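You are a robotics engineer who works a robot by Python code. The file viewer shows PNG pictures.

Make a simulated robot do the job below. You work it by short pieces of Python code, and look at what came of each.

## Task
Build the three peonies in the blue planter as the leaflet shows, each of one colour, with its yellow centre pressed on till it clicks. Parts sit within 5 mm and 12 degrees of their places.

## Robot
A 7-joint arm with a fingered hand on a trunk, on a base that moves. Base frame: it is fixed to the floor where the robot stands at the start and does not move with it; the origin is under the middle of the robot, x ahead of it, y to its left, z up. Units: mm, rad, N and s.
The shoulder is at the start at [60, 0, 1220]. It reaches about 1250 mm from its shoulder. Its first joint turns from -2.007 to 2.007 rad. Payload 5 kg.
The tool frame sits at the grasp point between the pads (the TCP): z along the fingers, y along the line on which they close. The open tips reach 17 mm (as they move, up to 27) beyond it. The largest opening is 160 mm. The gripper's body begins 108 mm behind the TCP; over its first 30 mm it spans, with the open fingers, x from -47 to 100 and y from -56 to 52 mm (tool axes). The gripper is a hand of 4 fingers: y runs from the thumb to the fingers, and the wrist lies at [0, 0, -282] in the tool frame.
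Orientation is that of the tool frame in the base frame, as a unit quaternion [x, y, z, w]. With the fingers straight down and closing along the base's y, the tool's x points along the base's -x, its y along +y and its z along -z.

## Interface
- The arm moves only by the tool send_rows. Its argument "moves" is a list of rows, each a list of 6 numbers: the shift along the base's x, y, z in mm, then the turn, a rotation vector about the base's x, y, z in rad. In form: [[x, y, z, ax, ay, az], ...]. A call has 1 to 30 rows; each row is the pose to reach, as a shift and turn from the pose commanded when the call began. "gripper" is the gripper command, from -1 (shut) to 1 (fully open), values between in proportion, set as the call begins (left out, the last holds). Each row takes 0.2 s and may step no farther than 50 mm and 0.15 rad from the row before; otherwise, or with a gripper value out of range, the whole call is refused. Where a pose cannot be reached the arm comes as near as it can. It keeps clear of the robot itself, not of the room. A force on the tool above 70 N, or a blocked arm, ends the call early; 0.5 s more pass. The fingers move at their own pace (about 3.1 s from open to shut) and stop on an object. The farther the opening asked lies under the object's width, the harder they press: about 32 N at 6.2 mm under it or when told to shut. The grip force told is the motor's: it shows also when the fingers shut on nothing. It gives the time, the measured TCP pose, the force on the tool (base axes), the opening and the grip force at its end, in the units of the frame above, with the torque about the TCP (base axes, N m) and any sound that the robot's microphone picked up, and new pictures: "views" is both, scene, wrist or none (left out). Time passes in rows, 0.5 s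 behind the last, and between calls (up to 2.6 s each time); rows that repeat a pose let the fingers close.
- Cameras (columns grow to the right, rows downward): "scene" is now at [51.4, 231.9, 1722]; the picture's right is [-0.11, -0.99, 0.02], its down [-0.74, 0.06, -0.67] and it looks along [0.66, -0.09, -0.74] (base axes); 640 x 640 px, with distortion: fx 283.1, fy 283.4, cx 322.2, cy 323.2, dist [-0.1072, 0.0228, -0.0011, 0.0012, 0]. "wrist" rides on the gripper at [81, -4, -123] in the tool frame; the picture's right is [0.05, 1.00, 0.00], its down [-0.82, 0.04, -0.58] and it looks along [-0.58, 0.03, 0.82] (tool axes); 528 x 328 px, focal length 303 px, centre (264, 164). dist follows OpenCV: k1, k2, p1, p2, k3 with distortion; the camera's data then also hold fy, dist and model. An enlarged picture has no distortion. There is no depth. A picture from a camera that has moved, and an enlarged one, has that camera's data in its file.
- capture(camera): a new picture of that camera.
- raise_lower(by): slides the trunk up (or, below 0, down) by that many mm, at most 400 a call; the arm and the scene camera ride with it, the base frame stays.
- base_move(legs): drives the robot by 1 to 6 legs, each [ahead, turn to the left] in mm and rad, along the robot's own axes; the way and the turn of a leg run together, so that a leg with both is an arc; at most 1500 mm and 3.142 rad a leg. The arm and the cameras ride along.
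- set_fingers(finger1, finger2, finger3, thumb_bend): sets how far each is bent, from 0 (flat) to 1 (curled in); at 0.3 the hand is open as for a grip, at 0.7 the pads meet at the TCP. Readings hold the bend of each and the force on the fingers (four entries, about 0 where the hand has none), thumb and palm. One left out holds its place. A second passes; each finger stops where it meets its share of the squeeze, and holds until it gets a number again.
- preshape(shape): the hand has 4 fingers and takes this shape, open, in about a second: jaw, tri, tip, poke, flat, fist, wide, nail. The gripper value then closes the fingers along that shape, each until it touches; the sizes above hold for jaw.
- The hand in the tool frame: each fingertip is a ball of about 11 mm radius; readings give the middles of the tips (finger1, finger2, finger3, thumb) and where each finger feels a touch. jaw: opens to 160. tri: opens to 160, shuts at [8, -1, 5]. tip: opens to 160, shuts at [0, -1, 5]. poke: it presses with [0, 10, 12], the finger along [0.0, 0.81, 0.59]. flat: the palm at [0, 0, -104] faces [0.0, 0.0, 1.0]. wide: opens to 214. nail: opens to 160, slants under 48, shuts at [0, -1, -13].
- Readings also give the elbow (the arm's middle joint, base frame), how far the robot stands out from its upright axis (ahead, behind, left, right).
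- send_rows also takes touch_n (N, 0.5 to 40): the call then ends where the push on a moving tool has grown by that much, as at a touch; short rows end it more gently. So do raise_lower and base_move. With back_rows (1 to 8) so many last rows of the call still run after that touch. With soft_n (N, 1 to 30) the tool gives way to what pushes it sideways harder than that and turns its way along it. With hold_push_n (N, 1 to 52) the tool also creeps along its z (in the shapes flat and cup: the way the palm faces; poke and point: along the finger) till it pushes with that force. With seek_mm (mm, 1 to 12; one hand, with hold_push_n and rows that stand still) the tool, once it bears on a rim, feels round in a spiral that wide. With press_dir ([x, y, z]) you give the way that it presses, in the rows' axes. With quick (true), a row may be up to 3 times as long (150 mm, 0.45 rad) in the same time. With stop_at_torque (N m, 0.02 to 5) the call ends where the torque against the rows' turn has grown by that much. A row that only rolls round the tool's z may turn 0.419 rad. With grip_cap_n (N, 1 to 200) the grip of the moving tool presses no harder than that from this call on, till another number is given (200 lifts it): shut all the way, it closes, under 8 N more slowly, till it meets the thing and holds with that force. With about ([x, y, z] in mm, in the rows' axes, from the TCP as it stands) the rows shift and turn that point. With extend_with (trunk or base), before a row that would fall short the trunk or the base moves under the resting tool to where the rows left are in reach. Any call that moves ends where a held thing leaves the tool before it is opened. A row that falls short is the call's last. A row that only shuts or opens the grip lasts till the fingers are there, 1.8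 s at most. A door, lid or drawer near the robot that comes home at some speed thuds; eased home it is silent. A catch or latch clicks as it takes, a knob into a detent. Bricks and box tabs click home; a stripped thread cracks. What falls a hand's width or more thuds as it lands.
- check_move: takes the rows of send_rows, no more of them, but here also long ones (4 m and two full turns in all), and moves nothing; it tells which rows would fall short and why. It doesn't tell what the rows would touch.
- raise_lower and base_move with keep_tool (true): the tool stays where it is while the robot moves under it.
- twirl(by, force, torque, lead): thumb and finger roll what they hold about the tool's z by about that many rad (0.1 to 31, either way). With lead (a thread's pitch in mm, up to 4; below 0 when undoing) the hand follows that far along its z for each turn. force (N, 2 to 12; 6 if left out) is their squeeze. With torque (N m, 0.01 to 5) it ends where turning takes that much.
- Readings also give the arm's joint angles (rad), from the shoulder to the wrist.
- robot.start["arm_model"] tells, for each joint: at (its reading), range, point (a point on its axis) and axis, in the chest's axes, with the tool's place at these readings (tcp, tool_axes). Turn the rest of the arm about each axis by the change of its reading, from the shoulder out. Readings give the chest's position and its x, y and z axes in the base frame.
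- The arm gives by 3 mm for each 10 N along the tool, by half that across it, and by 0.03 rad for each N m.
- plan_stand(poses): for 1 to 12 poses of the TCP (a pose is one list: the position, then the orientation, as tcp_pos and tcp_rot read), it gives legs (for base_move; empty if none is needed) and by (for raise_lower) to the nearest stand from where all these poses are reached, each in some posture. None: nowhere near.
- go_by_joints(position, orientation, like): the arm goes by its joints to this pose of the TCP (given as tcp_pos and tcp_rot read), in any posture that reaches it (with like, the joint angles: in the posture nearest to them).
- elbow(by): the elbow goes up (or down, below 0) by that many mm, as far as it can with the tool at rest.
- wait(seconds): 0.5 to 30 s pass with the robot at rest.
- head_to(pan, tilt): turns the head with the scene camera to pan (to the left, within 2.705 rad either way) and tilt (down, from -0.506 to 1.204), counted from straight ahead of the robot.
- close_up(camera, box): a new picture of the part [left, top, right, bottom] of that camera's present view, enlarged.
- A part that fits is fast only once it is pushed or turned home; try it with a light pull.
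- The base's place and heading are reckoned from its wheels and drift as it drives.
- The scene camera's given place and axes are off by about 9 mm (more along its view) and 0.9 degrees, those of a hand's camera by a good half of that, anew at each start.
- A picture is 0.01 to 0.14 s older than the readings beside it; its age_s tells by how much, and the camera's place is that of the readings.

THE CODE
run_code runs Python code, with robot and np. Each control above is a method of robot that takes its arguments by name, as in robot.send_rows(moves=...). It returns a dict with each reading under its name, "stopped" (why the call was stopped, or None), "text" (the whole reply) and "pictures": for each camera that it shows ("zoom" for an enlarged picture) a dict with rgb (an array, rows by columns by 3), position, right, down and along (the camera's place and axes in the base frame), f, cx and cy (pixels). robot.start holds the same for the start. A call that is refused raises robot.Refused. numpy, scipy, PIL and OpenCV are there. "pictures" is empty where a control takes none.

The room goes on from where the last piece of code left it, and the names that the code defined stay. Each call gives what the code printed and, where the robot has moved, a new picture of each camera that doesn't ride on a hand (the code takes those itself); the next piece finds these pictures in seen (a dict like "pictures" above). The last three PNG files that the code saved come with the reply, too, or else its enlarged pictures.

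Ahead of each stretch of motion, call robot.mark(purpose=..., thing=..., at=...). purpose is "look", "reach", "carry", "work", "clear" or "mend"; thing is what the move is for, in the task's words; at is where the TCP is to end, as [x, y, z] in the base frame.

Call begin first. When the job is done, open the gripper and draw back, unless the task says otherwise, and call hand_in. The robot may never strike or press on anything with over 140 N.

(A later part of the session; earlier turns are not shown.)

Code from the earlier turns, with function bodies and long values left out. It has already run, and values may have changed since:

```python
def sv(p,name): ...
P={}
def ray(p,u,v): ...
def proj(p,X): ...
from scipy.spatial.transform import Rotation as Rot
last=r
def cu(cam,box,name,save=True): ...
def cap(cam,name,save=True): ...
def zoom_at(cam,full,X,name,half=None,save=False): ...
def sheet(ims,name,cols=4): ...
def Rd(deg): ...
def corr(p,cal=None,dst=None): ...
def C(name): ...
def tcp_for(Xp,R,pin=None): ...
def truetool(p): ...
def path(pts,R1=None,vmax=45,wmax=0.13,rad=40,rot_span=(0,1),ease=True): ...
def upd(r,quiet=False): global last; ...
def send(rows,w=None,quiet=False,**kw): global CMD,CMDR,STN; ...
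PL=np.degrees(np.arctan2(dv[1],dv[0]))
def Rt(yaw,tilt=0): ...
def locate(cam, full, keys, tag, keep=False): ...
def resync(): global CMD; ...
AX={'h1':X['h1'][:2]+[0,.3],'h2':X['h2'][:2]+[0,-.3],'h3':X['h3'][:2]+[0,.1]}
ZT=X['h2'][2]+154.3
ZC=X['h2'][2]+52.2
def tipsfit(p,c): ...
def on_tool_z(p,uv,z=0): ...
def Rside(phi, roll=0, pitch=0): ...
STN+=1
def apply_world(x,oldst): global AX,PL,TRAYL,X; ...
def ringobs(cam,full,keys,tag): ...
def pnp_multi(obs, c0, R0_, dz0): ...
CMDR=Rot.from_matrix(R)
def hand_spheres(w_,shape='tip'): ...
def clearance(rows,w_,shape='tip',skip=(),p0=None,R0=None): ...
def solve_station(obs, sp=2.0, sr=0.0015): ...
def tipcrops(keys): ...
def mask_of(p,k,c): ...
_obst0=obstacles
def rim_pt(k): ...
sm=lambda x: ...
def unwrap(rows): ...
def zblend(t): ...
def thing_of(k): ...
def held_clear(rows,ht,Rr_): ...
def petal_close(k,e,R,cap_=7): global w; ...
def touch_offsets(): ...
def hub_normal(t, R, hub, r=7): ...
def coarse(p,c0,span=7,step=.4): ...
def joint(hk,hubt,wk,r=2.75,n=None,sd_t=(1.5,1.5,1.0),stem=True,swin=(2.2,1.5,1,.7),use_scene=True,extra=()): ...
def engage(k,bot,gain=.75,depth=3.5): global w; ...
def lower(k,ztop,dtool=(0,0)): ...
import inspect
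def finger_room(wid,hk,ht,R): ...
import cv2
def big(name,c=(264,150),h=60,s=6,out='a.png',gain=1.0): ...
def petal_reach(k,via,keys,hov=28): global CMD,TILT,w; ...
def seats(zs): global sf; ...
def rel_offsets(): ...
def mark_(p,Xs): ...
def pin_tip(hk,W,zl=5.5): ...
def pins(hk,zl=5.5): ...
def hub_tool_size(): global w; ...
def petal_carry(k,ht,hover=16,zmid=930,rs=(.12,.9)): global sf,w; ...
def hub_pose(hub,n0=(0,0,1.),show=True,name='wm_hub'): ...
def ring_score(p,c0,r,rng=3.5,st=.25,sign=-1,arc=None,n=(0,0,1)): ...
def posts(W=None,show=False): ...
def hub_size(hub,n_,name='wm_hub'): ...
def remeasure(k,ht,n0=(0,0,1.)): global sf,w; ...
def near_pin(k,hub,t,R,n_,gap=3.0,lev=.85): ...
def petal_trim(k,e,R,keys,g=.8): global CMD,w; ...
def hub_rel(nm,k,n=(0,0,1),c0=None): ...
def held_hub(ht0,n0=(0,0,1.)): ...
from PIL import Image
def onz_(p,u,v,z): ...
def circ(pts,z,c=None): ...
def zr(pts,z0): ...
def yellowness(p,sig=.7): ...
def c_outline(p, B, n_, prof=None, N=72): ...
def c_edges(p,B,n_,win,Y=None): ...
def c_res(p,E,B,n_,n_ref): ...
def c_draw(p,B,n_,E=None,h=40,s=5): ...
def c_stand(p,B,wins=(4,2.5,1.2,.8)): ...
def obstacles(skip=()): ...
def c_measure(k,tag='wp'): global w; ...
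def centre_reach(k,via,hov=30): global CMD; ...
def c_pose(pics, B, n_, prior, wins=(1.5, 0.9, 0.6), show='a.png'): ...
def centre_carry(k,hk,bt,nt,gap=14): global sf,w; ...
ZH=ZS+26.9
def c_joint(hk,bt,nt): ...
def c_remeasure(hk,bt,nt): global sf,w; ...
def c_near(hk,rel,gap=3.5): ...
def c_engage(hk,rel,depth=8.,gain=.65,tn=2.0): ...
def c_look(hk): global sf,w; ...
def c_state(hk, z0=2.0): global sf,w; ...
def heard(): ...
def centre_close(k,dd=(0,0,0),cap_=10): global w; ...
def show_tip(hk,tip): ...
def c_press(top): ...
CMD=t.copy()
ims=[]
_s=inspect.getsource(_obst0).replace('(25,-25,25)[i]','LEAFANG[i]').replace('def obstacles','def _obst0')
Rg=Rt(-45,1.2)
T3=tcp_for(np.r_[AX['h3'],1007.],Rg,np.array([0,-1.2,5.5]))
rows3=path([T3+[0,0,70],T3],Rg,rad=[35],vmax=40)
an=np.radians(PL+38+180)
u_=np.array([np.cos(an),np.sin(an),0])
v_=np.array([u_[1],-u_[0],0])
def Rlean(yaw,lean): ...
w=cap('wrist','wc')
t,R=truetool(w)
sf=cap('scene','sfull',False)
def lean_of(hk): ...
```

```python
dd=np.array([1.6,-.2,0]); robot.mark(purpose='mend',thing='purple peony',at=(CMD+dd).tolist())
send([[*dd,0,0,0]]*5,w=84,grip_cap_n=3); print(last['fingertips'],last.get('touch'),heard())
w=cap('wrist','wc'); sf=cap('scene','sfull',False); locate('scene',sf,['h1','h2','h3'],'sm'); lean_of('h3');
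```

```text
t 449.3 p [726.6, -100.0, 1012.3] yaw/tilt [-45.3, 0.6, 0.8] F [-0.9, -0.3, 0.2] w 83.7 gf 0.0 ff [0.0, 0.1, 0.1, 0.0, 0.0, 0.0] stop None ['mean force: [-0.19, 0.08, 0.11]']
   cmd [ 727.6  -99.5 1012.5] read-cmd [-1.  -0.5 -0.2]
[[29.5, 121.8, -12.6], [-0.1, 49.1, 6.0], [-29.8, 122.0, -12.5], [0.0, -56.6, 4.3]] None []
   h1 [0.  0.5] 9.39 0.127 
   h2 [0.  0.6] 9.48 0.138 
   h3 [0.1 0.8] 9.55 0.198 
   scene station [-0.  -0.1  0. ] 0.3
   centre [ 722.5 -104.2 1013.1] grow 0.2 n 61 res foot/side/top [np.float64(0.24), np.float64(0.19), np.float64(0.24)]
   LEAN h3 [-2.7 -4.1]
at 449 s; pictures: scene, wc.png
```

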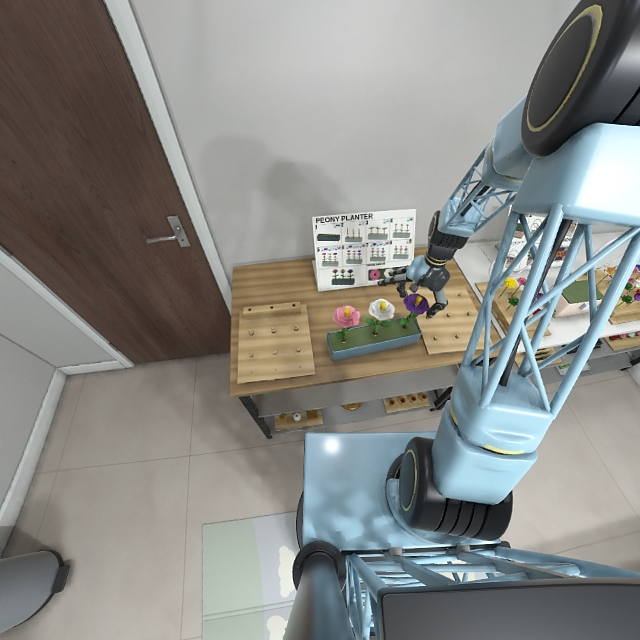

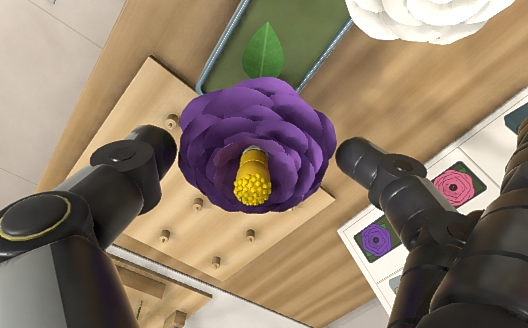

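```python
dd=np.array([3.1,4.6,0]); robot.mark(purpose='mend',thing='purple peony',at=(CMD+dd).tolist())
send([[*(dd*f),0,0,0] for f in (.2,.45,.7,.9,1)],touch_n=3); print(last['fingertips'],last.get('touch'),heard())
w=cap('wrist','wc'); sf=cap('scene','sfull',False); locate('scene',sf,['h1','h2','h3'],'sm'); lean_of('h3');
```

```text
t 450.5 p [730.6, -95.2, 1012.6] yaw/tilt [-45.3, 0.6, 0.8] F [-0.5, -0.1, -1.1] w 84.4 gf 0.0 ff [0.0, 0.0, 0.0, 0.0, 0.0, 0.0] stop None []
   cmd [ 730.7  -94.9 1012.5] read-cmd [-0.1 -0.3  0.1]
[[30.5, 123.5, -14.1], [0.6, 52.2, 6.0], [-29.4, 122.9, -13.1], [-0.2, -55.7, 3.9]] None []
   h1 [0.  0.6] 9.43 0.135 
   h2 [-0.1  0.8] 9.55 0.171 
   h3 [0.1 0.7] 9.41 0.173 
   scene station [-0.  -0.1  0. ] 0.2
   centre [ 728.4  -97.4 1013.1] grow 0.19 n 61 res foot/side/top [np.float64(0.22), np.float64(0.17), np.float64(0.22)]
   LEAN h3 [3.2 2.7]
at 451 s; pictures: scene, wc.png
```

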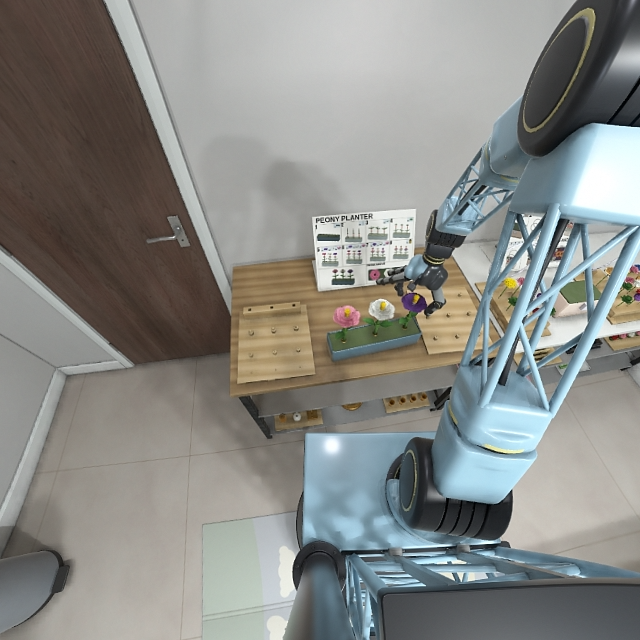

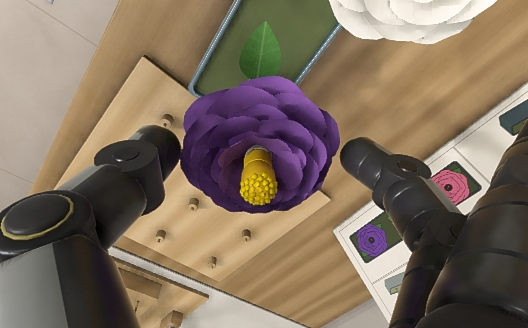

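```python
for i in range(2):
    sf=cap('scene','sfull',False); locate('scene',sf,['h1','h2','h3'],'sm'); lean_of('h3')
    if i==0: upd(robot.wait(seconds=1.0))
for hk in ('h1','h2'): lean_of(hk)
w=cap('wrist','wc')
```

```text
h1 [ 0.  -0.1] 9.4 0.133 
   h2 [-0.1  0. ] 9.44 0.153 
   h3 [ 0. -0.] 9.51 0.137 
   scene station [-0.  0.  0.] 0.1
   centre [ 728.4  -97.3 1013.1] grow 0.19 n 61 res foot/side/top [np.float64(0.23), np.float64(0.17), np.float64(0.23)]
   LEAN h3 [3.2 2.8]
t 451.5 p [730.6, -95.3, 1012.7] yaw/tilt [-45.3, 0.6, 0.6] F [0.1, 0.3, -0.4] w 84.4 gf 0.0 ff [0.1, 0.0, 0.0, 0.0, 0.0, 0.0] stop None ['mean force: [-0.2, 0.04, -0.12]']
   h1 [ 0.  -0.1] 9.41 0.106 
   h2 [-0.1 -0.1] 9.47 0.219 
   h3 [-0.  -0.1] 9.49 0.146 
   scene station [ 0.  0. -0.] 0.0
   centre [ 728.4  -97.3 1013.1] grow 0.19 n 61 res foot/side/top [np.float64(0.2), np.float64(0.16), np.float64(0.23)]
   LEAN h3 [3.2 2.8]
   centre [ 671.1  123.8 1013.1] grow 0.0 n 60 res foot/side/top [np.float64(0.02), np.float64(-0.06), np.float64(0.09)]
   LEAN h1 [0.5 0.4]
   centre [ 698.7   12.5 1013.1] grow -0.05 n 72 res foot/side/top [np.float64(-0.0), np.float64(-0.08), np.float64(0.01)]
   LEAN h2 [0.8 1.3]
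at 452 s; pictures: scene, wc.png
```

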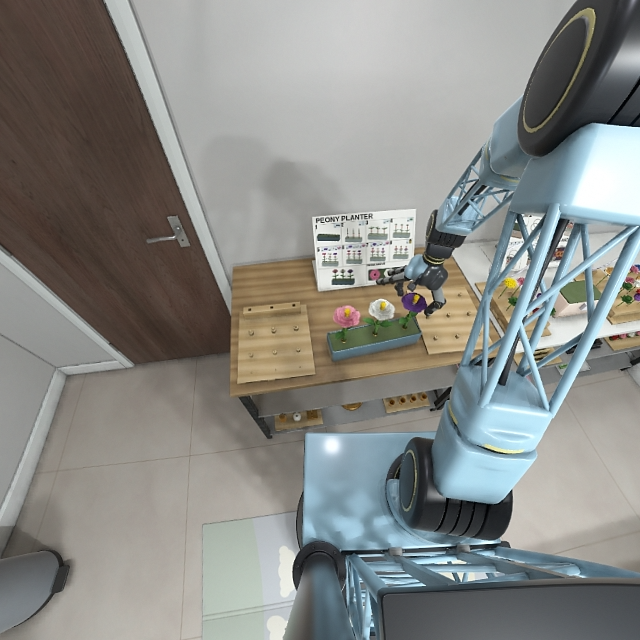

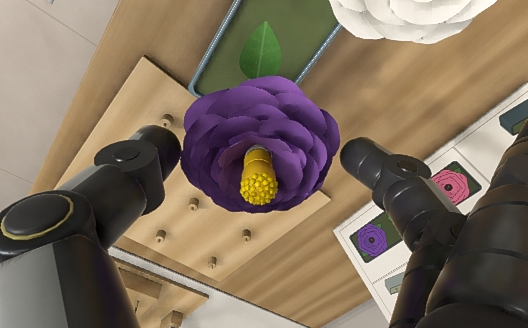

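```python
dd=np.array([-2.5,-2.2,0]); robot.mark(purpose='mend',thing='purple peony',at=(CMD+dd).tolist())
send([[*(dd*f),0,0,0] for f in (.15,.35,.55,.75,.9,1,1)],touch_n=3); print(last['fingertips'],last.get('touch'),heard())
w=cap('wrist','wc'); sf=cap('scene','sfull',False); locate('scene',sf,['h1','h2','h3'],'sm'); lean_of('h3');
```

```text
t 453.1 p [727.2, -97.6, 1011.8] yaw/tilt [-45.3, 0.6, 0.6] F [-0.5, 0.1, -0.2] w 84.5 gf 0.1 ff [0.0, 0.0, 0.1, 0.0, 0.0, 0.1] stop None []
   cmd [ 728.2  -97.1 1012.5] read-cmd [-1.  -0.5 -0.7]
[[30.5, 123.5, -14.1], [0.6, 52.2, 6.0], [-29.4, 122.9, -13.1], [-0.2, -55.7, 3.9]] None []
   h1 [-0.   0.5] 9.42 0.129 
   h2 [-0.1  0.6] 9.53 0.166 
   h3 [0.1 0.8] 9.58 0.137 
   scene station [-0.  -0.1  0.1] 0.3
   centre [ 725.9 -100.2 1013.1] grow 0.2 n 61 res foot/side/top [np.float64(0.22), np.float64(0.18), np.float64(0.24)]
   LEAN h3 [ 0.7 -0.1]
at 453 s; pictures: scene, wc.png
```

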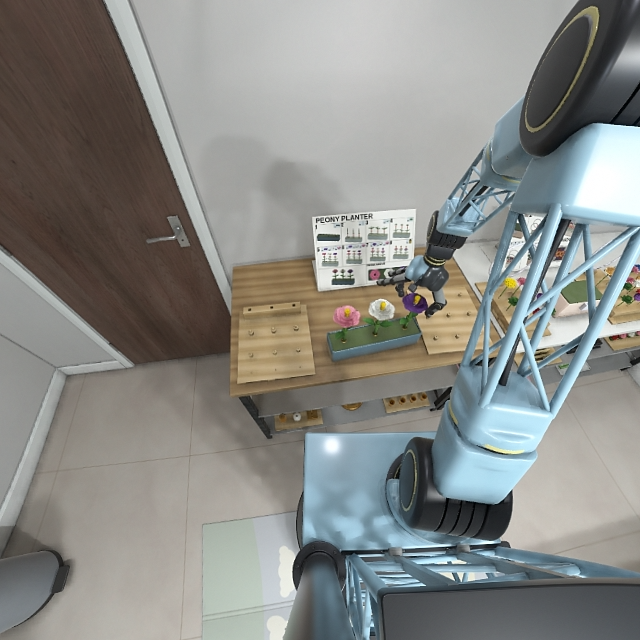

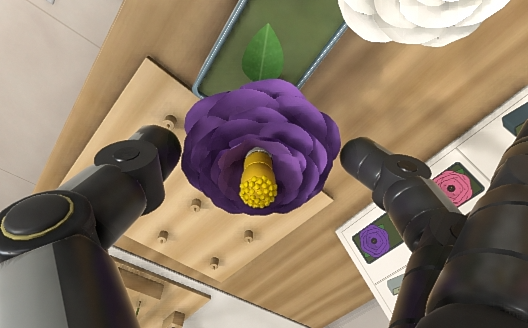

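```python
robot.mark(purpose='clear',thing='purple peony',at=CMD.tolist())
send([[0]*6],w=108); print(last.get('touch'),heard())
sf=cap('scene','sfull',False); locate('scene',sf,['h1','h2','h3'],'sm'); lean_of('h3');
```

```text
t 454.3 p [727.1, -97.5, 1011.9] yaw/tilt [-45.3, 0.6, 0.6] F [-0.2, 0.1, 0.1] w 105.4 gf 0.0 ff [0.0, 0.0, 0.0, 0.0, 0.0, 0.1] stop None ['mean force: [-0.06, -0.02, -0.05]']
   cmd [ 728.2  -97.1 1012.5] read-cmd [-1.1 -0.4 -0.6]
None []
   h1 [0.  0.5] 9.4 0.128 
   h2 [0.  0.6] 9.5 0.164 
   h3 [0.1 0.8] 9.51 0.133 
   scene station [-0.  -0.1  0.1] 0.3
   centre [ 725.5 -100.4 1013.1] grow 0.19 n 62 res foot/side/top [np.float64(0.22), np.float64(0.18), np.float64(0.22)]
   LEAN h3 [ 0.3 -0.3]
at 454 s; pictures: scene, 1583_zoom.png, 1584_zoom.png, 1585_zoom.png
```

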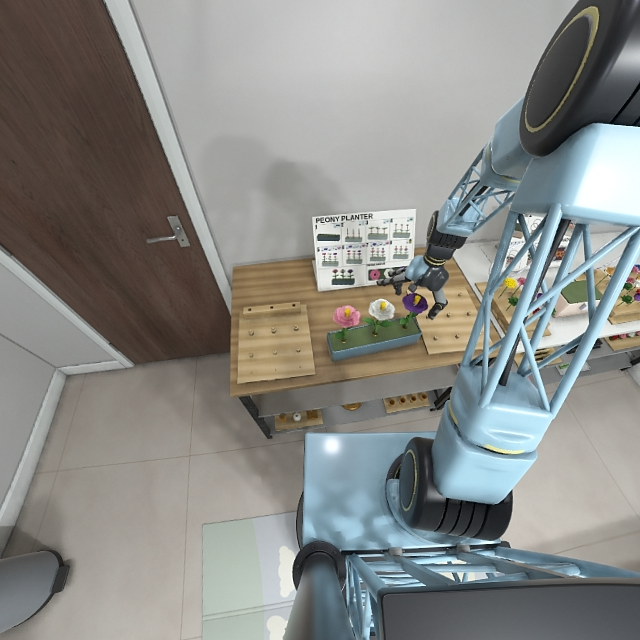

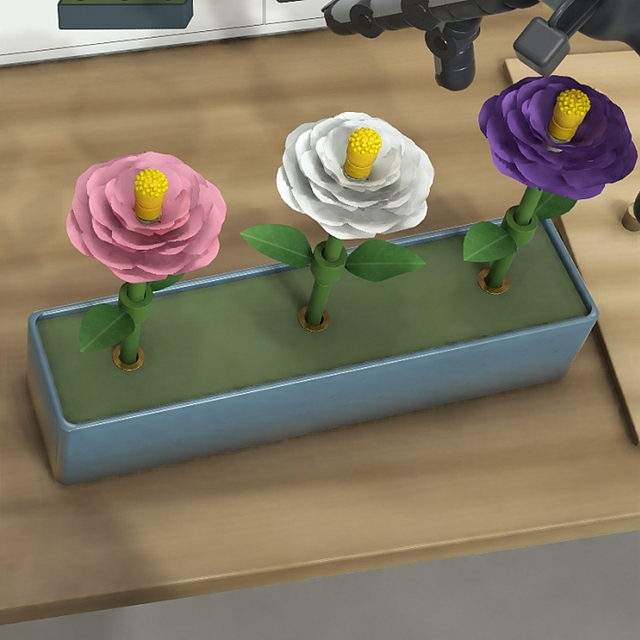

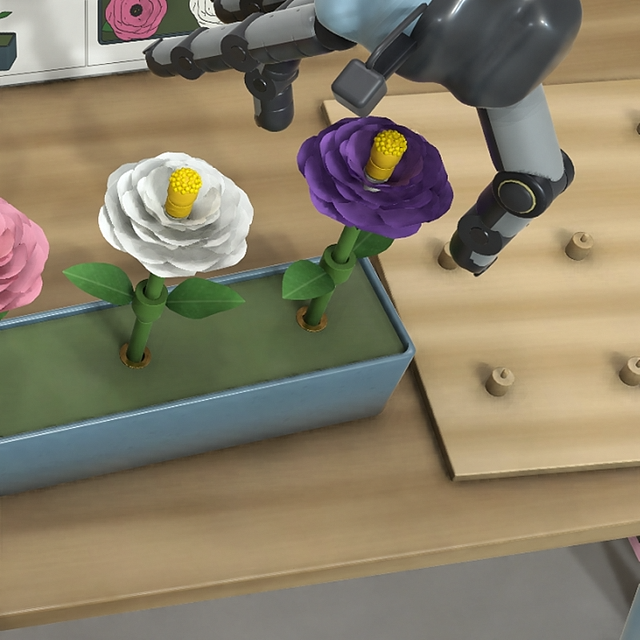

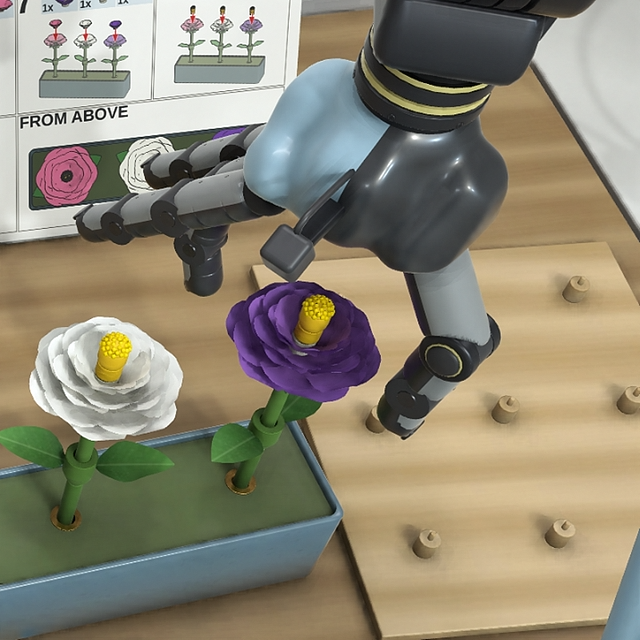

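```python
resync(); Rl=Rlean(-45,35); PL0=np.array([0,-1.2,5.5])
Tl=tcp_for(np.r_[AX['h1'],ZC+18.5]+42*u_,Rl,PL0); zt_=Rl.apply([0,0,1]); Tp=Tl-38*zt_
rows=path([CMD+[0,0,75],[640,60,1095],Tp+[-25,20,95],Tp],Rl,rad=[30,60,50],rot_span=(.2,.8),vmax=42)
print(len(rows),Tp,clearance(rows,106,'tip'),clearance(rows[4:]-rows[3],106,'tip',p0=CMD+rows[3,:3],R0=Rot.from_rotvec(rows[3,3:])*CMDR))
print(robot.check_move(moves=rows.tolist())['text'][:100])
```

```text
14 [620.8 167.9 974.4] (np.float64(7.6), 0.0, [0.0, -66.0, 4.0, 12.0], 'bloomh3') (np.float64(33.2), 4.25, [0.0, 63.0, 6.0, 11.0], 'Ch1')
every row is in reach
fingertips at the last pose, as now bent (base frame): [[686.0, 278.0, 968.0],
at 454 s; pictures: scene
```

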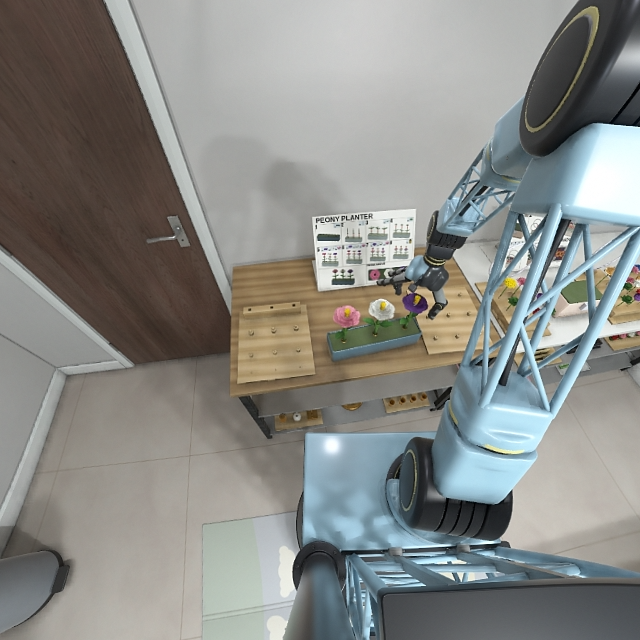

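```python
robot.mark(purpose='mend',thing='leaves',at=Tl.tolist())
send(rows); print(heard())
w=cap('wrist','wc'); sf=cap('scene','sfull',False); t,R=truetool(w); print(t)
zoom_at('wrist',corr(w),np.r_[AX['h1'],ZC+12]+28*u_,'lfz',half=100,save=True);
```

```text
t 457.7 p [618.8, 169.7, 973.6] yaw/tilt [-45.3, 22.9, -23.2] F [0.1, 0.1, 0.3] w 105.5 gf 0.1 ff [0.0, 0.0, 0.0, 0.0, 0.1, 0.0] stop None []
   cmd [620.8 167.9 974.4] read-cmd [-2.   1.8 -0.8]
[]
[618.8 169.6 971.6]
at 458 s; pictures: scene, wc.png, lfz.png
```

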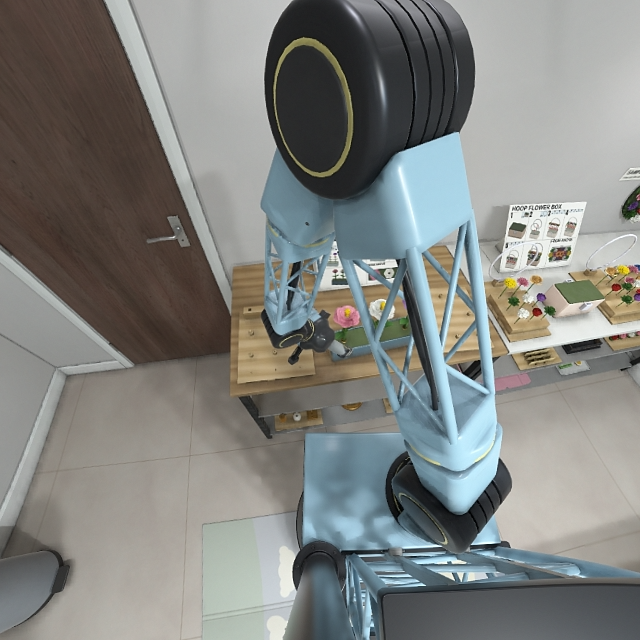

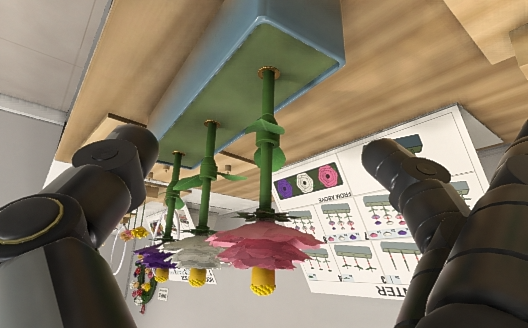

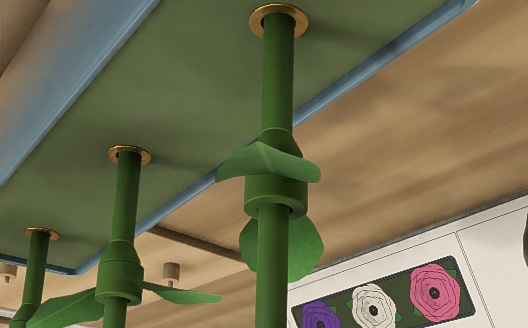

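```python
t,R=locate('wrist',w,['h1'],'wp'); p=C('lfz')
def leaf_angle(p,uv,hk='h1',far=False,r=52.):
    o,d=ray(p,*uv); q=o[:2]-AX[hk]; a_=d[:2]@d[:2]; b_=q@d[:2]; s_=(-b_+(1 if far else -1)*np.sqrt(b_*b_-a_*(q@q-r*r)))/a_; x=o+s_*d; q=x[:2]-AX[hk]
    return round((np.degrees(np.arctan2(q[1],q[0]))-PL+90)%180-90,1),round(x[2]-ZC,1)
print(leaf_angle(p,(258,141)),leaf_angle(p,(290,285),far=True))
I=p['rgb'].copy()
for z in np.arange(868,990,8): u,v=proj(p,np.r_[AX['h1'],z]); cv2.circle(I,(int(round(u)),int(round(v))),1,(255,0,0),-1)
for a_,c_ in ((25,(255,0,255)),(38,(0,255,255))):
    an=np.radians(PL+a_)
    for sg in (-1,1): u,v=proj(p,np.r_[AX['h1']+sg*52*np.array([np.cos(an),np.sin(an)]),ZC+19.6]); cv2.circle(I,(int(round(u)),int(round(v))),2,c_,-1)
Image.fromarray(cv2.resize(I[100:328,170:370],None,fx=4,fy=4,interpolation=cv2.INTER_CUBIC)).save('a.png')
zoom_at('wrist',corr(w),np.r_[AX['h1'],1005],'side',half=75,save=True);
```

```text
h1 [-0.   0.9] 9.48 0.046 
   wrist station [ 0.2 -0.9 -0.2] 0.9
   tool [619.  168.7 971.4] -cmd [-1.9  0.8 -3. ]
(np.float64(37.8), np.float64(18.6)) (np.float64(40.7), np.float64(18.6))
at 458 s; pictures: a.png, side.png
```

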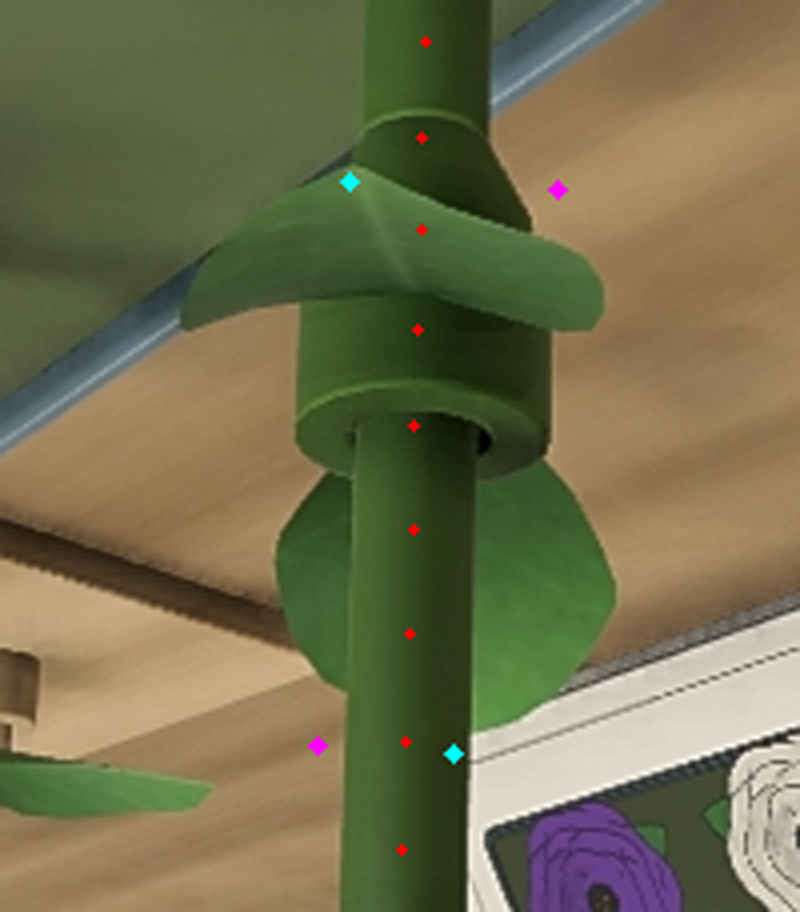

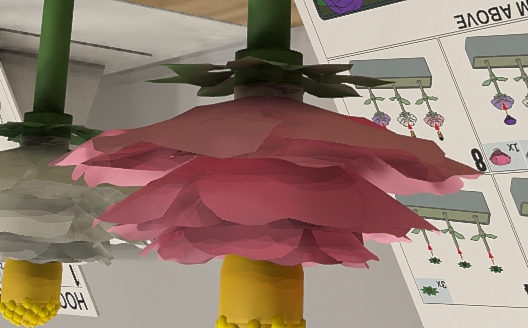

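```python
CMD=t.copy(); CMD[2]=zblend(t)[2]
Tl=tcp_for(np.r_[AX['h1'],ZC+17.5]+41*u_+2*v_,Rl,PL0)
rows=path([Tl],None,vmax=10); print(len(rows),[clearance(rows,w_,'tip') for w_ in (105,40)])
robot.mark(purpose='mend',thing='leaves',at=Tl.tolist())
send(rows,w=40); print(last['fingertips'],last.get('touch'))
def leaf_look():
    global w
    w=cap('wrist','wc',False); t,R=locate('wrist',w,['h1'],'wp'); p=corr(zoom_at('wrist',corr(w),np.r_[AX['h1'],ZC+14]+36*u_,'lfz',half=80)); I=cv2.resize(p['rgb'],None,fx=2,fy=2,interpolation=cv2.INTER_CUBIC)
    for z in np.arange(868,990,8): u,v=proj(p,np.r_[AX['h1'],z]); cv2.circle(I,(int(round(2*u+.5)),int(round(2*v+.5))),2,(255,0,0),-1)
    for a_,c_ in ((20,(255,255,0)),(25,(255,0,255)),(30,(255,255,0)),(35,(255,255,0)),(38,(0,255,255))):
        an=np.radians(PL+a_); u,v=proj(p,np.r_[AX['h1']-52*np.array([np.cos(an),np.sin(an)]),ZC+18.6]); cv2.circle(I,(int(round(2*u+.5)),int(round(2*v+.5))),3,c_,-1)
    Image.fromarray(I).save('a.png'); return t,R
t,R=leaf_look()
```

```text
7 [(np.float64(38.3), 7.0, [-30.0, 75.0, -70.0, 15.0], 'bloomh1'), (np.float64(6.4), 7.0, [0.0, -33.0, 4.0, 12.0], 'leafh1')]
t 459.5 p [640.7, 152.9, 943.8] yaw/tilt [-45.4, 23.0, -23.1] F [-0.3, 0.1, -1.3] w 43.0 gf 0.1 ff [0.1, 0.1, 0.0, 0.0, 0.0, 0.0] stop None []
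   cmd [638.3 153.5 942.3] read-cmd [ 2.4 -0.6  1.5]
[[30.2, 122.6, -11.7], [0.1, 30.8, 5.8], [-30.2, 122.0, -12.6], [0.0, -36.2, 4.1]] None
   h1 [1.1 1.6] 9.51 0.046 
   wrist station [-0.5 -1.9 -0.5] 2.9
   tool [639.8 151.8 942.7] -cmd [ 1.5 -1.7  0.4]
at 459 s; pictures: scene, a.png
```

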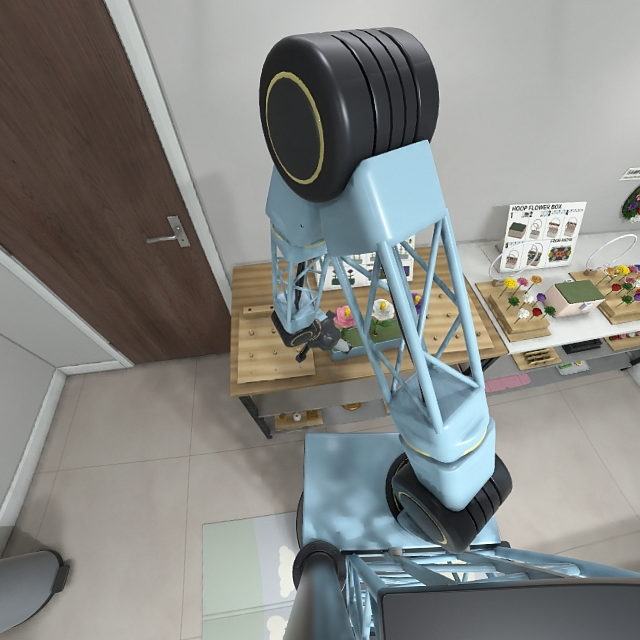

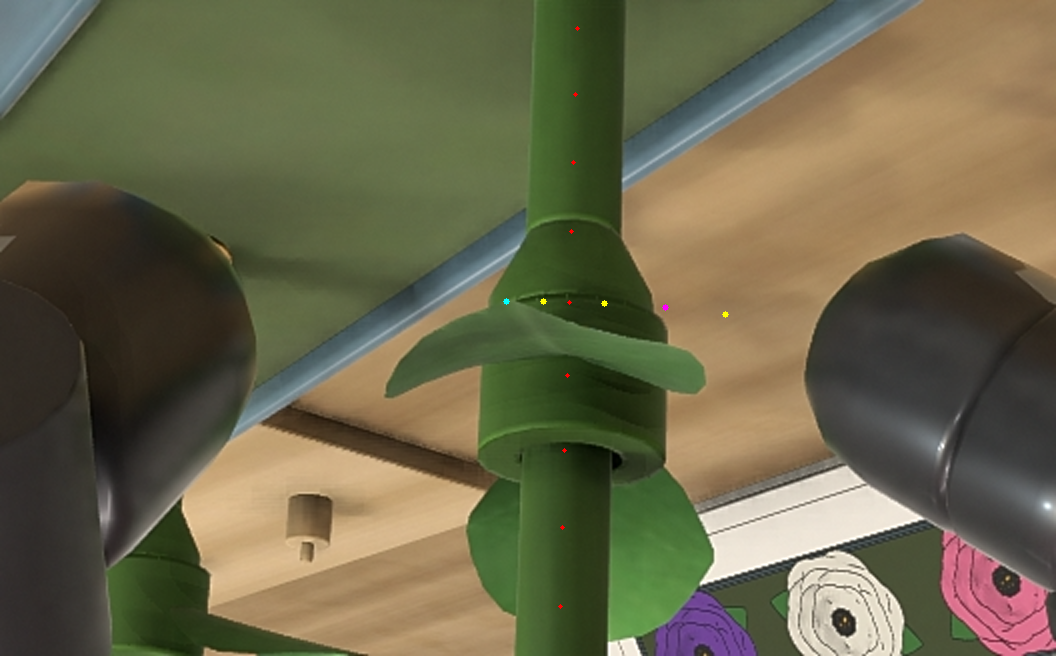

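```python
yv=CMDR.apply([0,1,0]); yv[2]=0; yv/=np.linalg.norm(yv); robot.mark(purpose='mend',thing='leaves',at=(CMD+18*yv).tolist())
send([[*(yv*s_),0,0,0] for s_ in (3.5,7,9.5,11,12.3,13.6,14.9,16.2,17.3,18)],touch_n=2); print(last['fingertips'],last.get('touch'),heard())
t,R=leaf_look()
```

```text
t 461.7 p [653.5, 165.5, 944.7] yaw/tilt [-45.4, 23.0, -23.1] F [-0.8, -0.6, -0.1] w 40.1 gf 0.1 ff [0.0, 0.0, 0.0, 0.1, 0.0, 0.0] stop None []
   cmd [651.  166.2 942.3] read-cmd [ 2.5 -0.7  2.4]
[[30.3, 125.4, -14.7], [-0.6, 29.9, 5.8], [-29.6, 125.1, -15.8], [-0.4, -33.5, 3.7]] None []
   h1 [-0.4  0.4] 9.53 0.046 
   wrist station [ 0.8 -0.9 -0.5] 2.0
   tool [652.8 164.4 943.1] -cmd [ 1.8 -1.8  0.8]
at 462 s; pictures: scene, a.png
```

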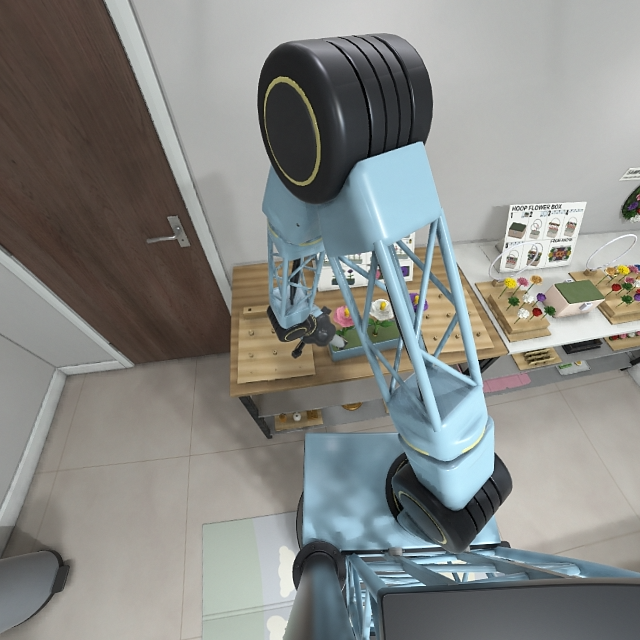

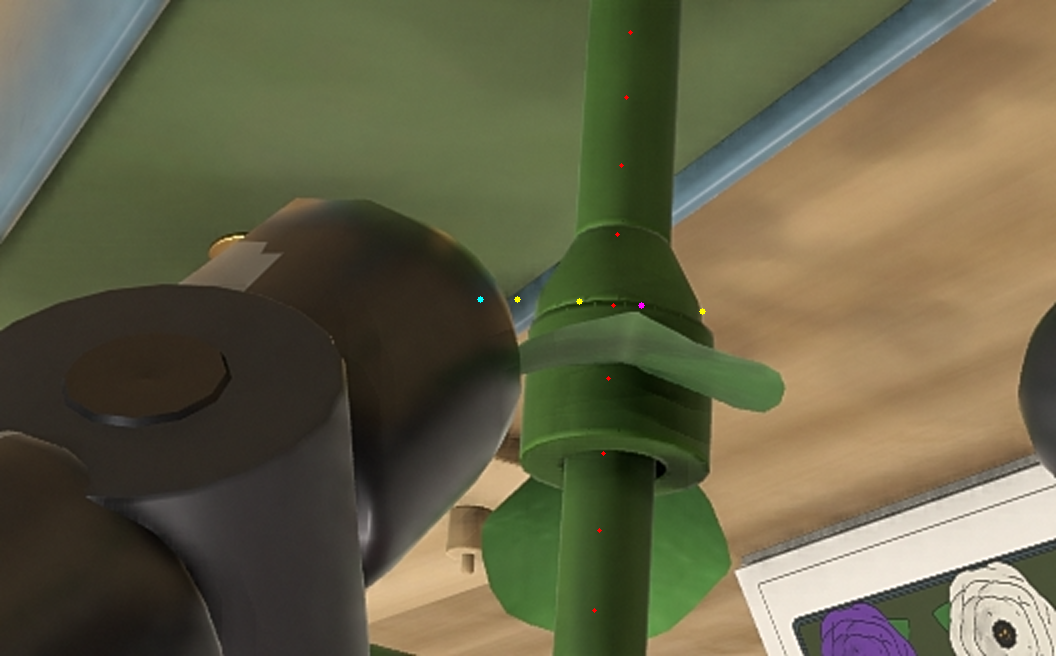

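```python
resync(); T=np.array([640,100,1215.]); P1=CMD-60*zt_-6*yv
rows=path([P1,P1+[-12,8,110],T],Rt(-45,0),rad=[30,60],rot_span=(.35,.95),vmax=40)
print(len(rows),[clearance(rows[1:]-rows[0],w_,'tip',p0=CMD+rows[0,:3]) for w_ in (50,100,160)])
assert clearance(rows[2:]-rows[1],100,'tip',p0=CMD+rows[1,:3])[0]>10
robot.mark(purpose='clear',thing='peonies',at=T.tolist())
send(rows,w=160); print(heard())
sf=cap('scene','sfull',False); locate('scene',sf,['h1','h2','h3'],'sm')
for hk in AX: lean_of(hk)
cu('scene',[322,272,432,382],'final');
```

```text
11 [(np.float64(-2.5), 0.0, [0.0, -38.0, 4.0, 12.0], 'leafh1'), (np.float64(19.8), 0.0, [0.0, -63.0, 4.0, 12.0], 'leafh1'), (np.float64(48.9), 0.0, [0.0, -93.0, 4.0, 12.0], 'leafh1')]
t 464.5 p [641.4, 97.6, 1213.8] yaw/tilt [-45.6, -0.1, 0.2] F [0.5, 0.2, -0.1] w 159.2 gf 0.0 ff [0.0, 0.1, 0.1, 0.1, 0.0, 0.1] stop None []
   cmd [ 640.  100. 1215.] read-cmd [ 1.4 -2.4 -1.2]
[]
   h1 [0.  0.5] 9.39 0.113 
   h2 [0.  0.7] 9.49 0.149 
   h3 [0.2 0.8] 9.47 0.232 
   scene station [-0.  -0.1  0.1] 0.3
   centre [ 671.6  123.7 1013.1] grow 0.02 n 62 res foot/side/top [np.float64(0.05), np.float64(-0.04), np.float64(0.12)]
   LEAN h1 [1.  0.3]
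   centre [ 698.6   12.4 1013.1] grow -0.05 n 72 res foot/side/top [np.float64(-0.02), np.float64(-0.09), np.float64(0.01)]
   LEAN h2 [0.8 1.3]
   centre [ 725.3 -100.  1013.1] grow 0.1 n 61 res foot/side/top [np.float64(0.11), np.float64(0.07), np.float64(0.12)]
   LEAN h3 [0.1 0.1]
at 465 s; pictures: scene, final.png
```

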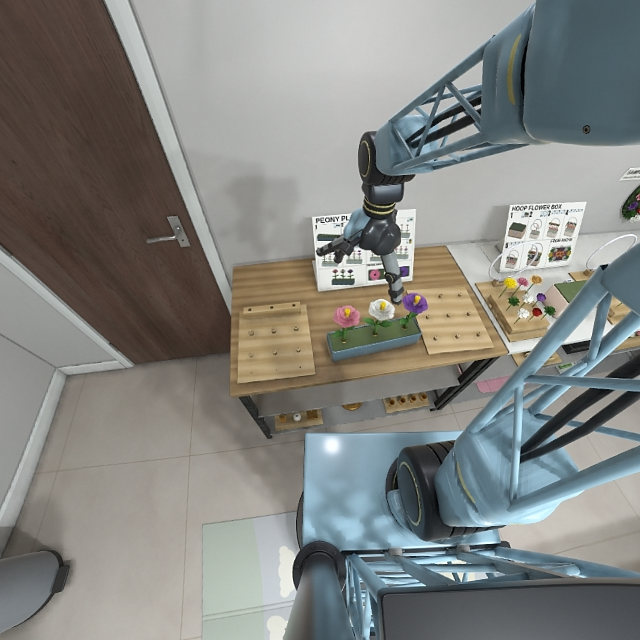

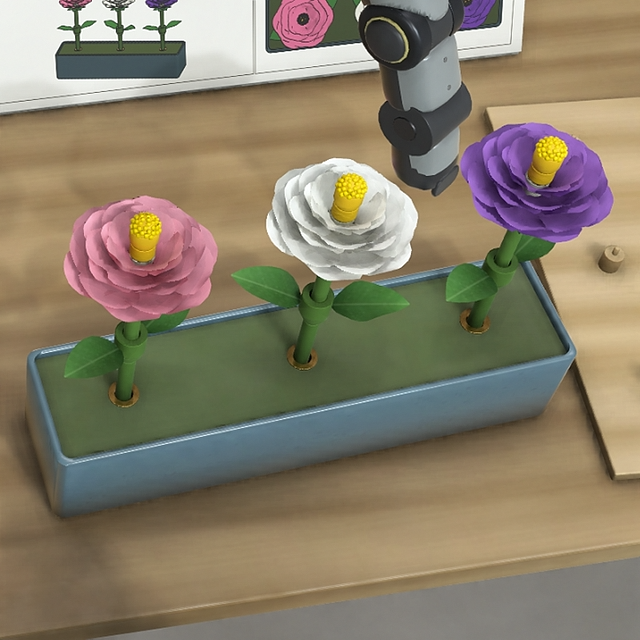

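```python
p=C('final')
for hk,uv in (('h1',(64.5,376)),('h2',(232,274)),('h2',(410.5,305)),('h3',(446,302))):
    q=onz_(p,*uv,ZC+19)[:2]-AX[hk]; print(hk,'r',np.linalg.norm(q).round(1),'angle',round((np.degrees(np.arctan2(q[1],q[0]))-PL+90)%180-90,1))
w=cap('wrist','wfinal'); cu('scene',[225,235,515,415],'table');
print(last['gripper_width'],last['tcp_pos'])
```

```text
h1 r 50.6 angle 25.3
h2 r 53.0 angle -26.4
h2 r 50.9 angle -24.9
h3 r 53.4 angle 27.1
159.2 [641.4, 97.6, 1213.8]
at 465 s; pictures: wfinal.png, table.png
```

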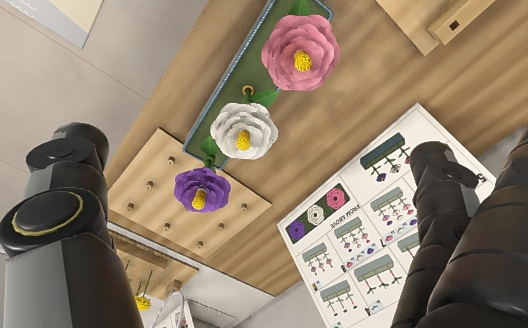

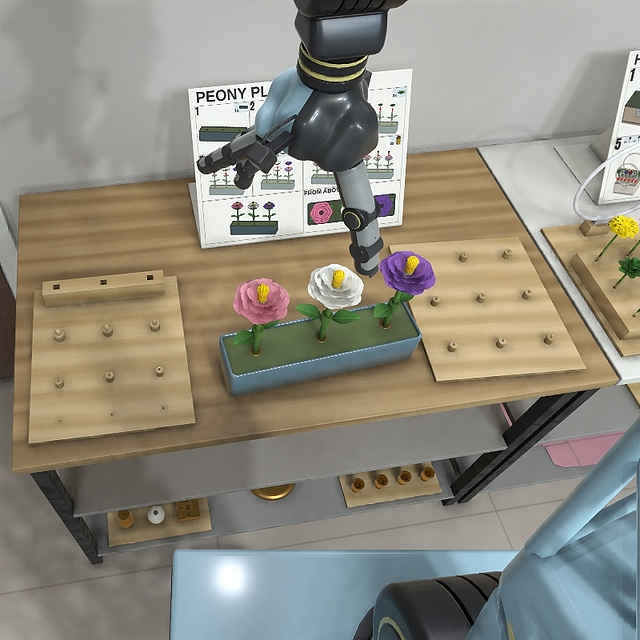

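Request:
hand_in()

```text
Handed in.
```

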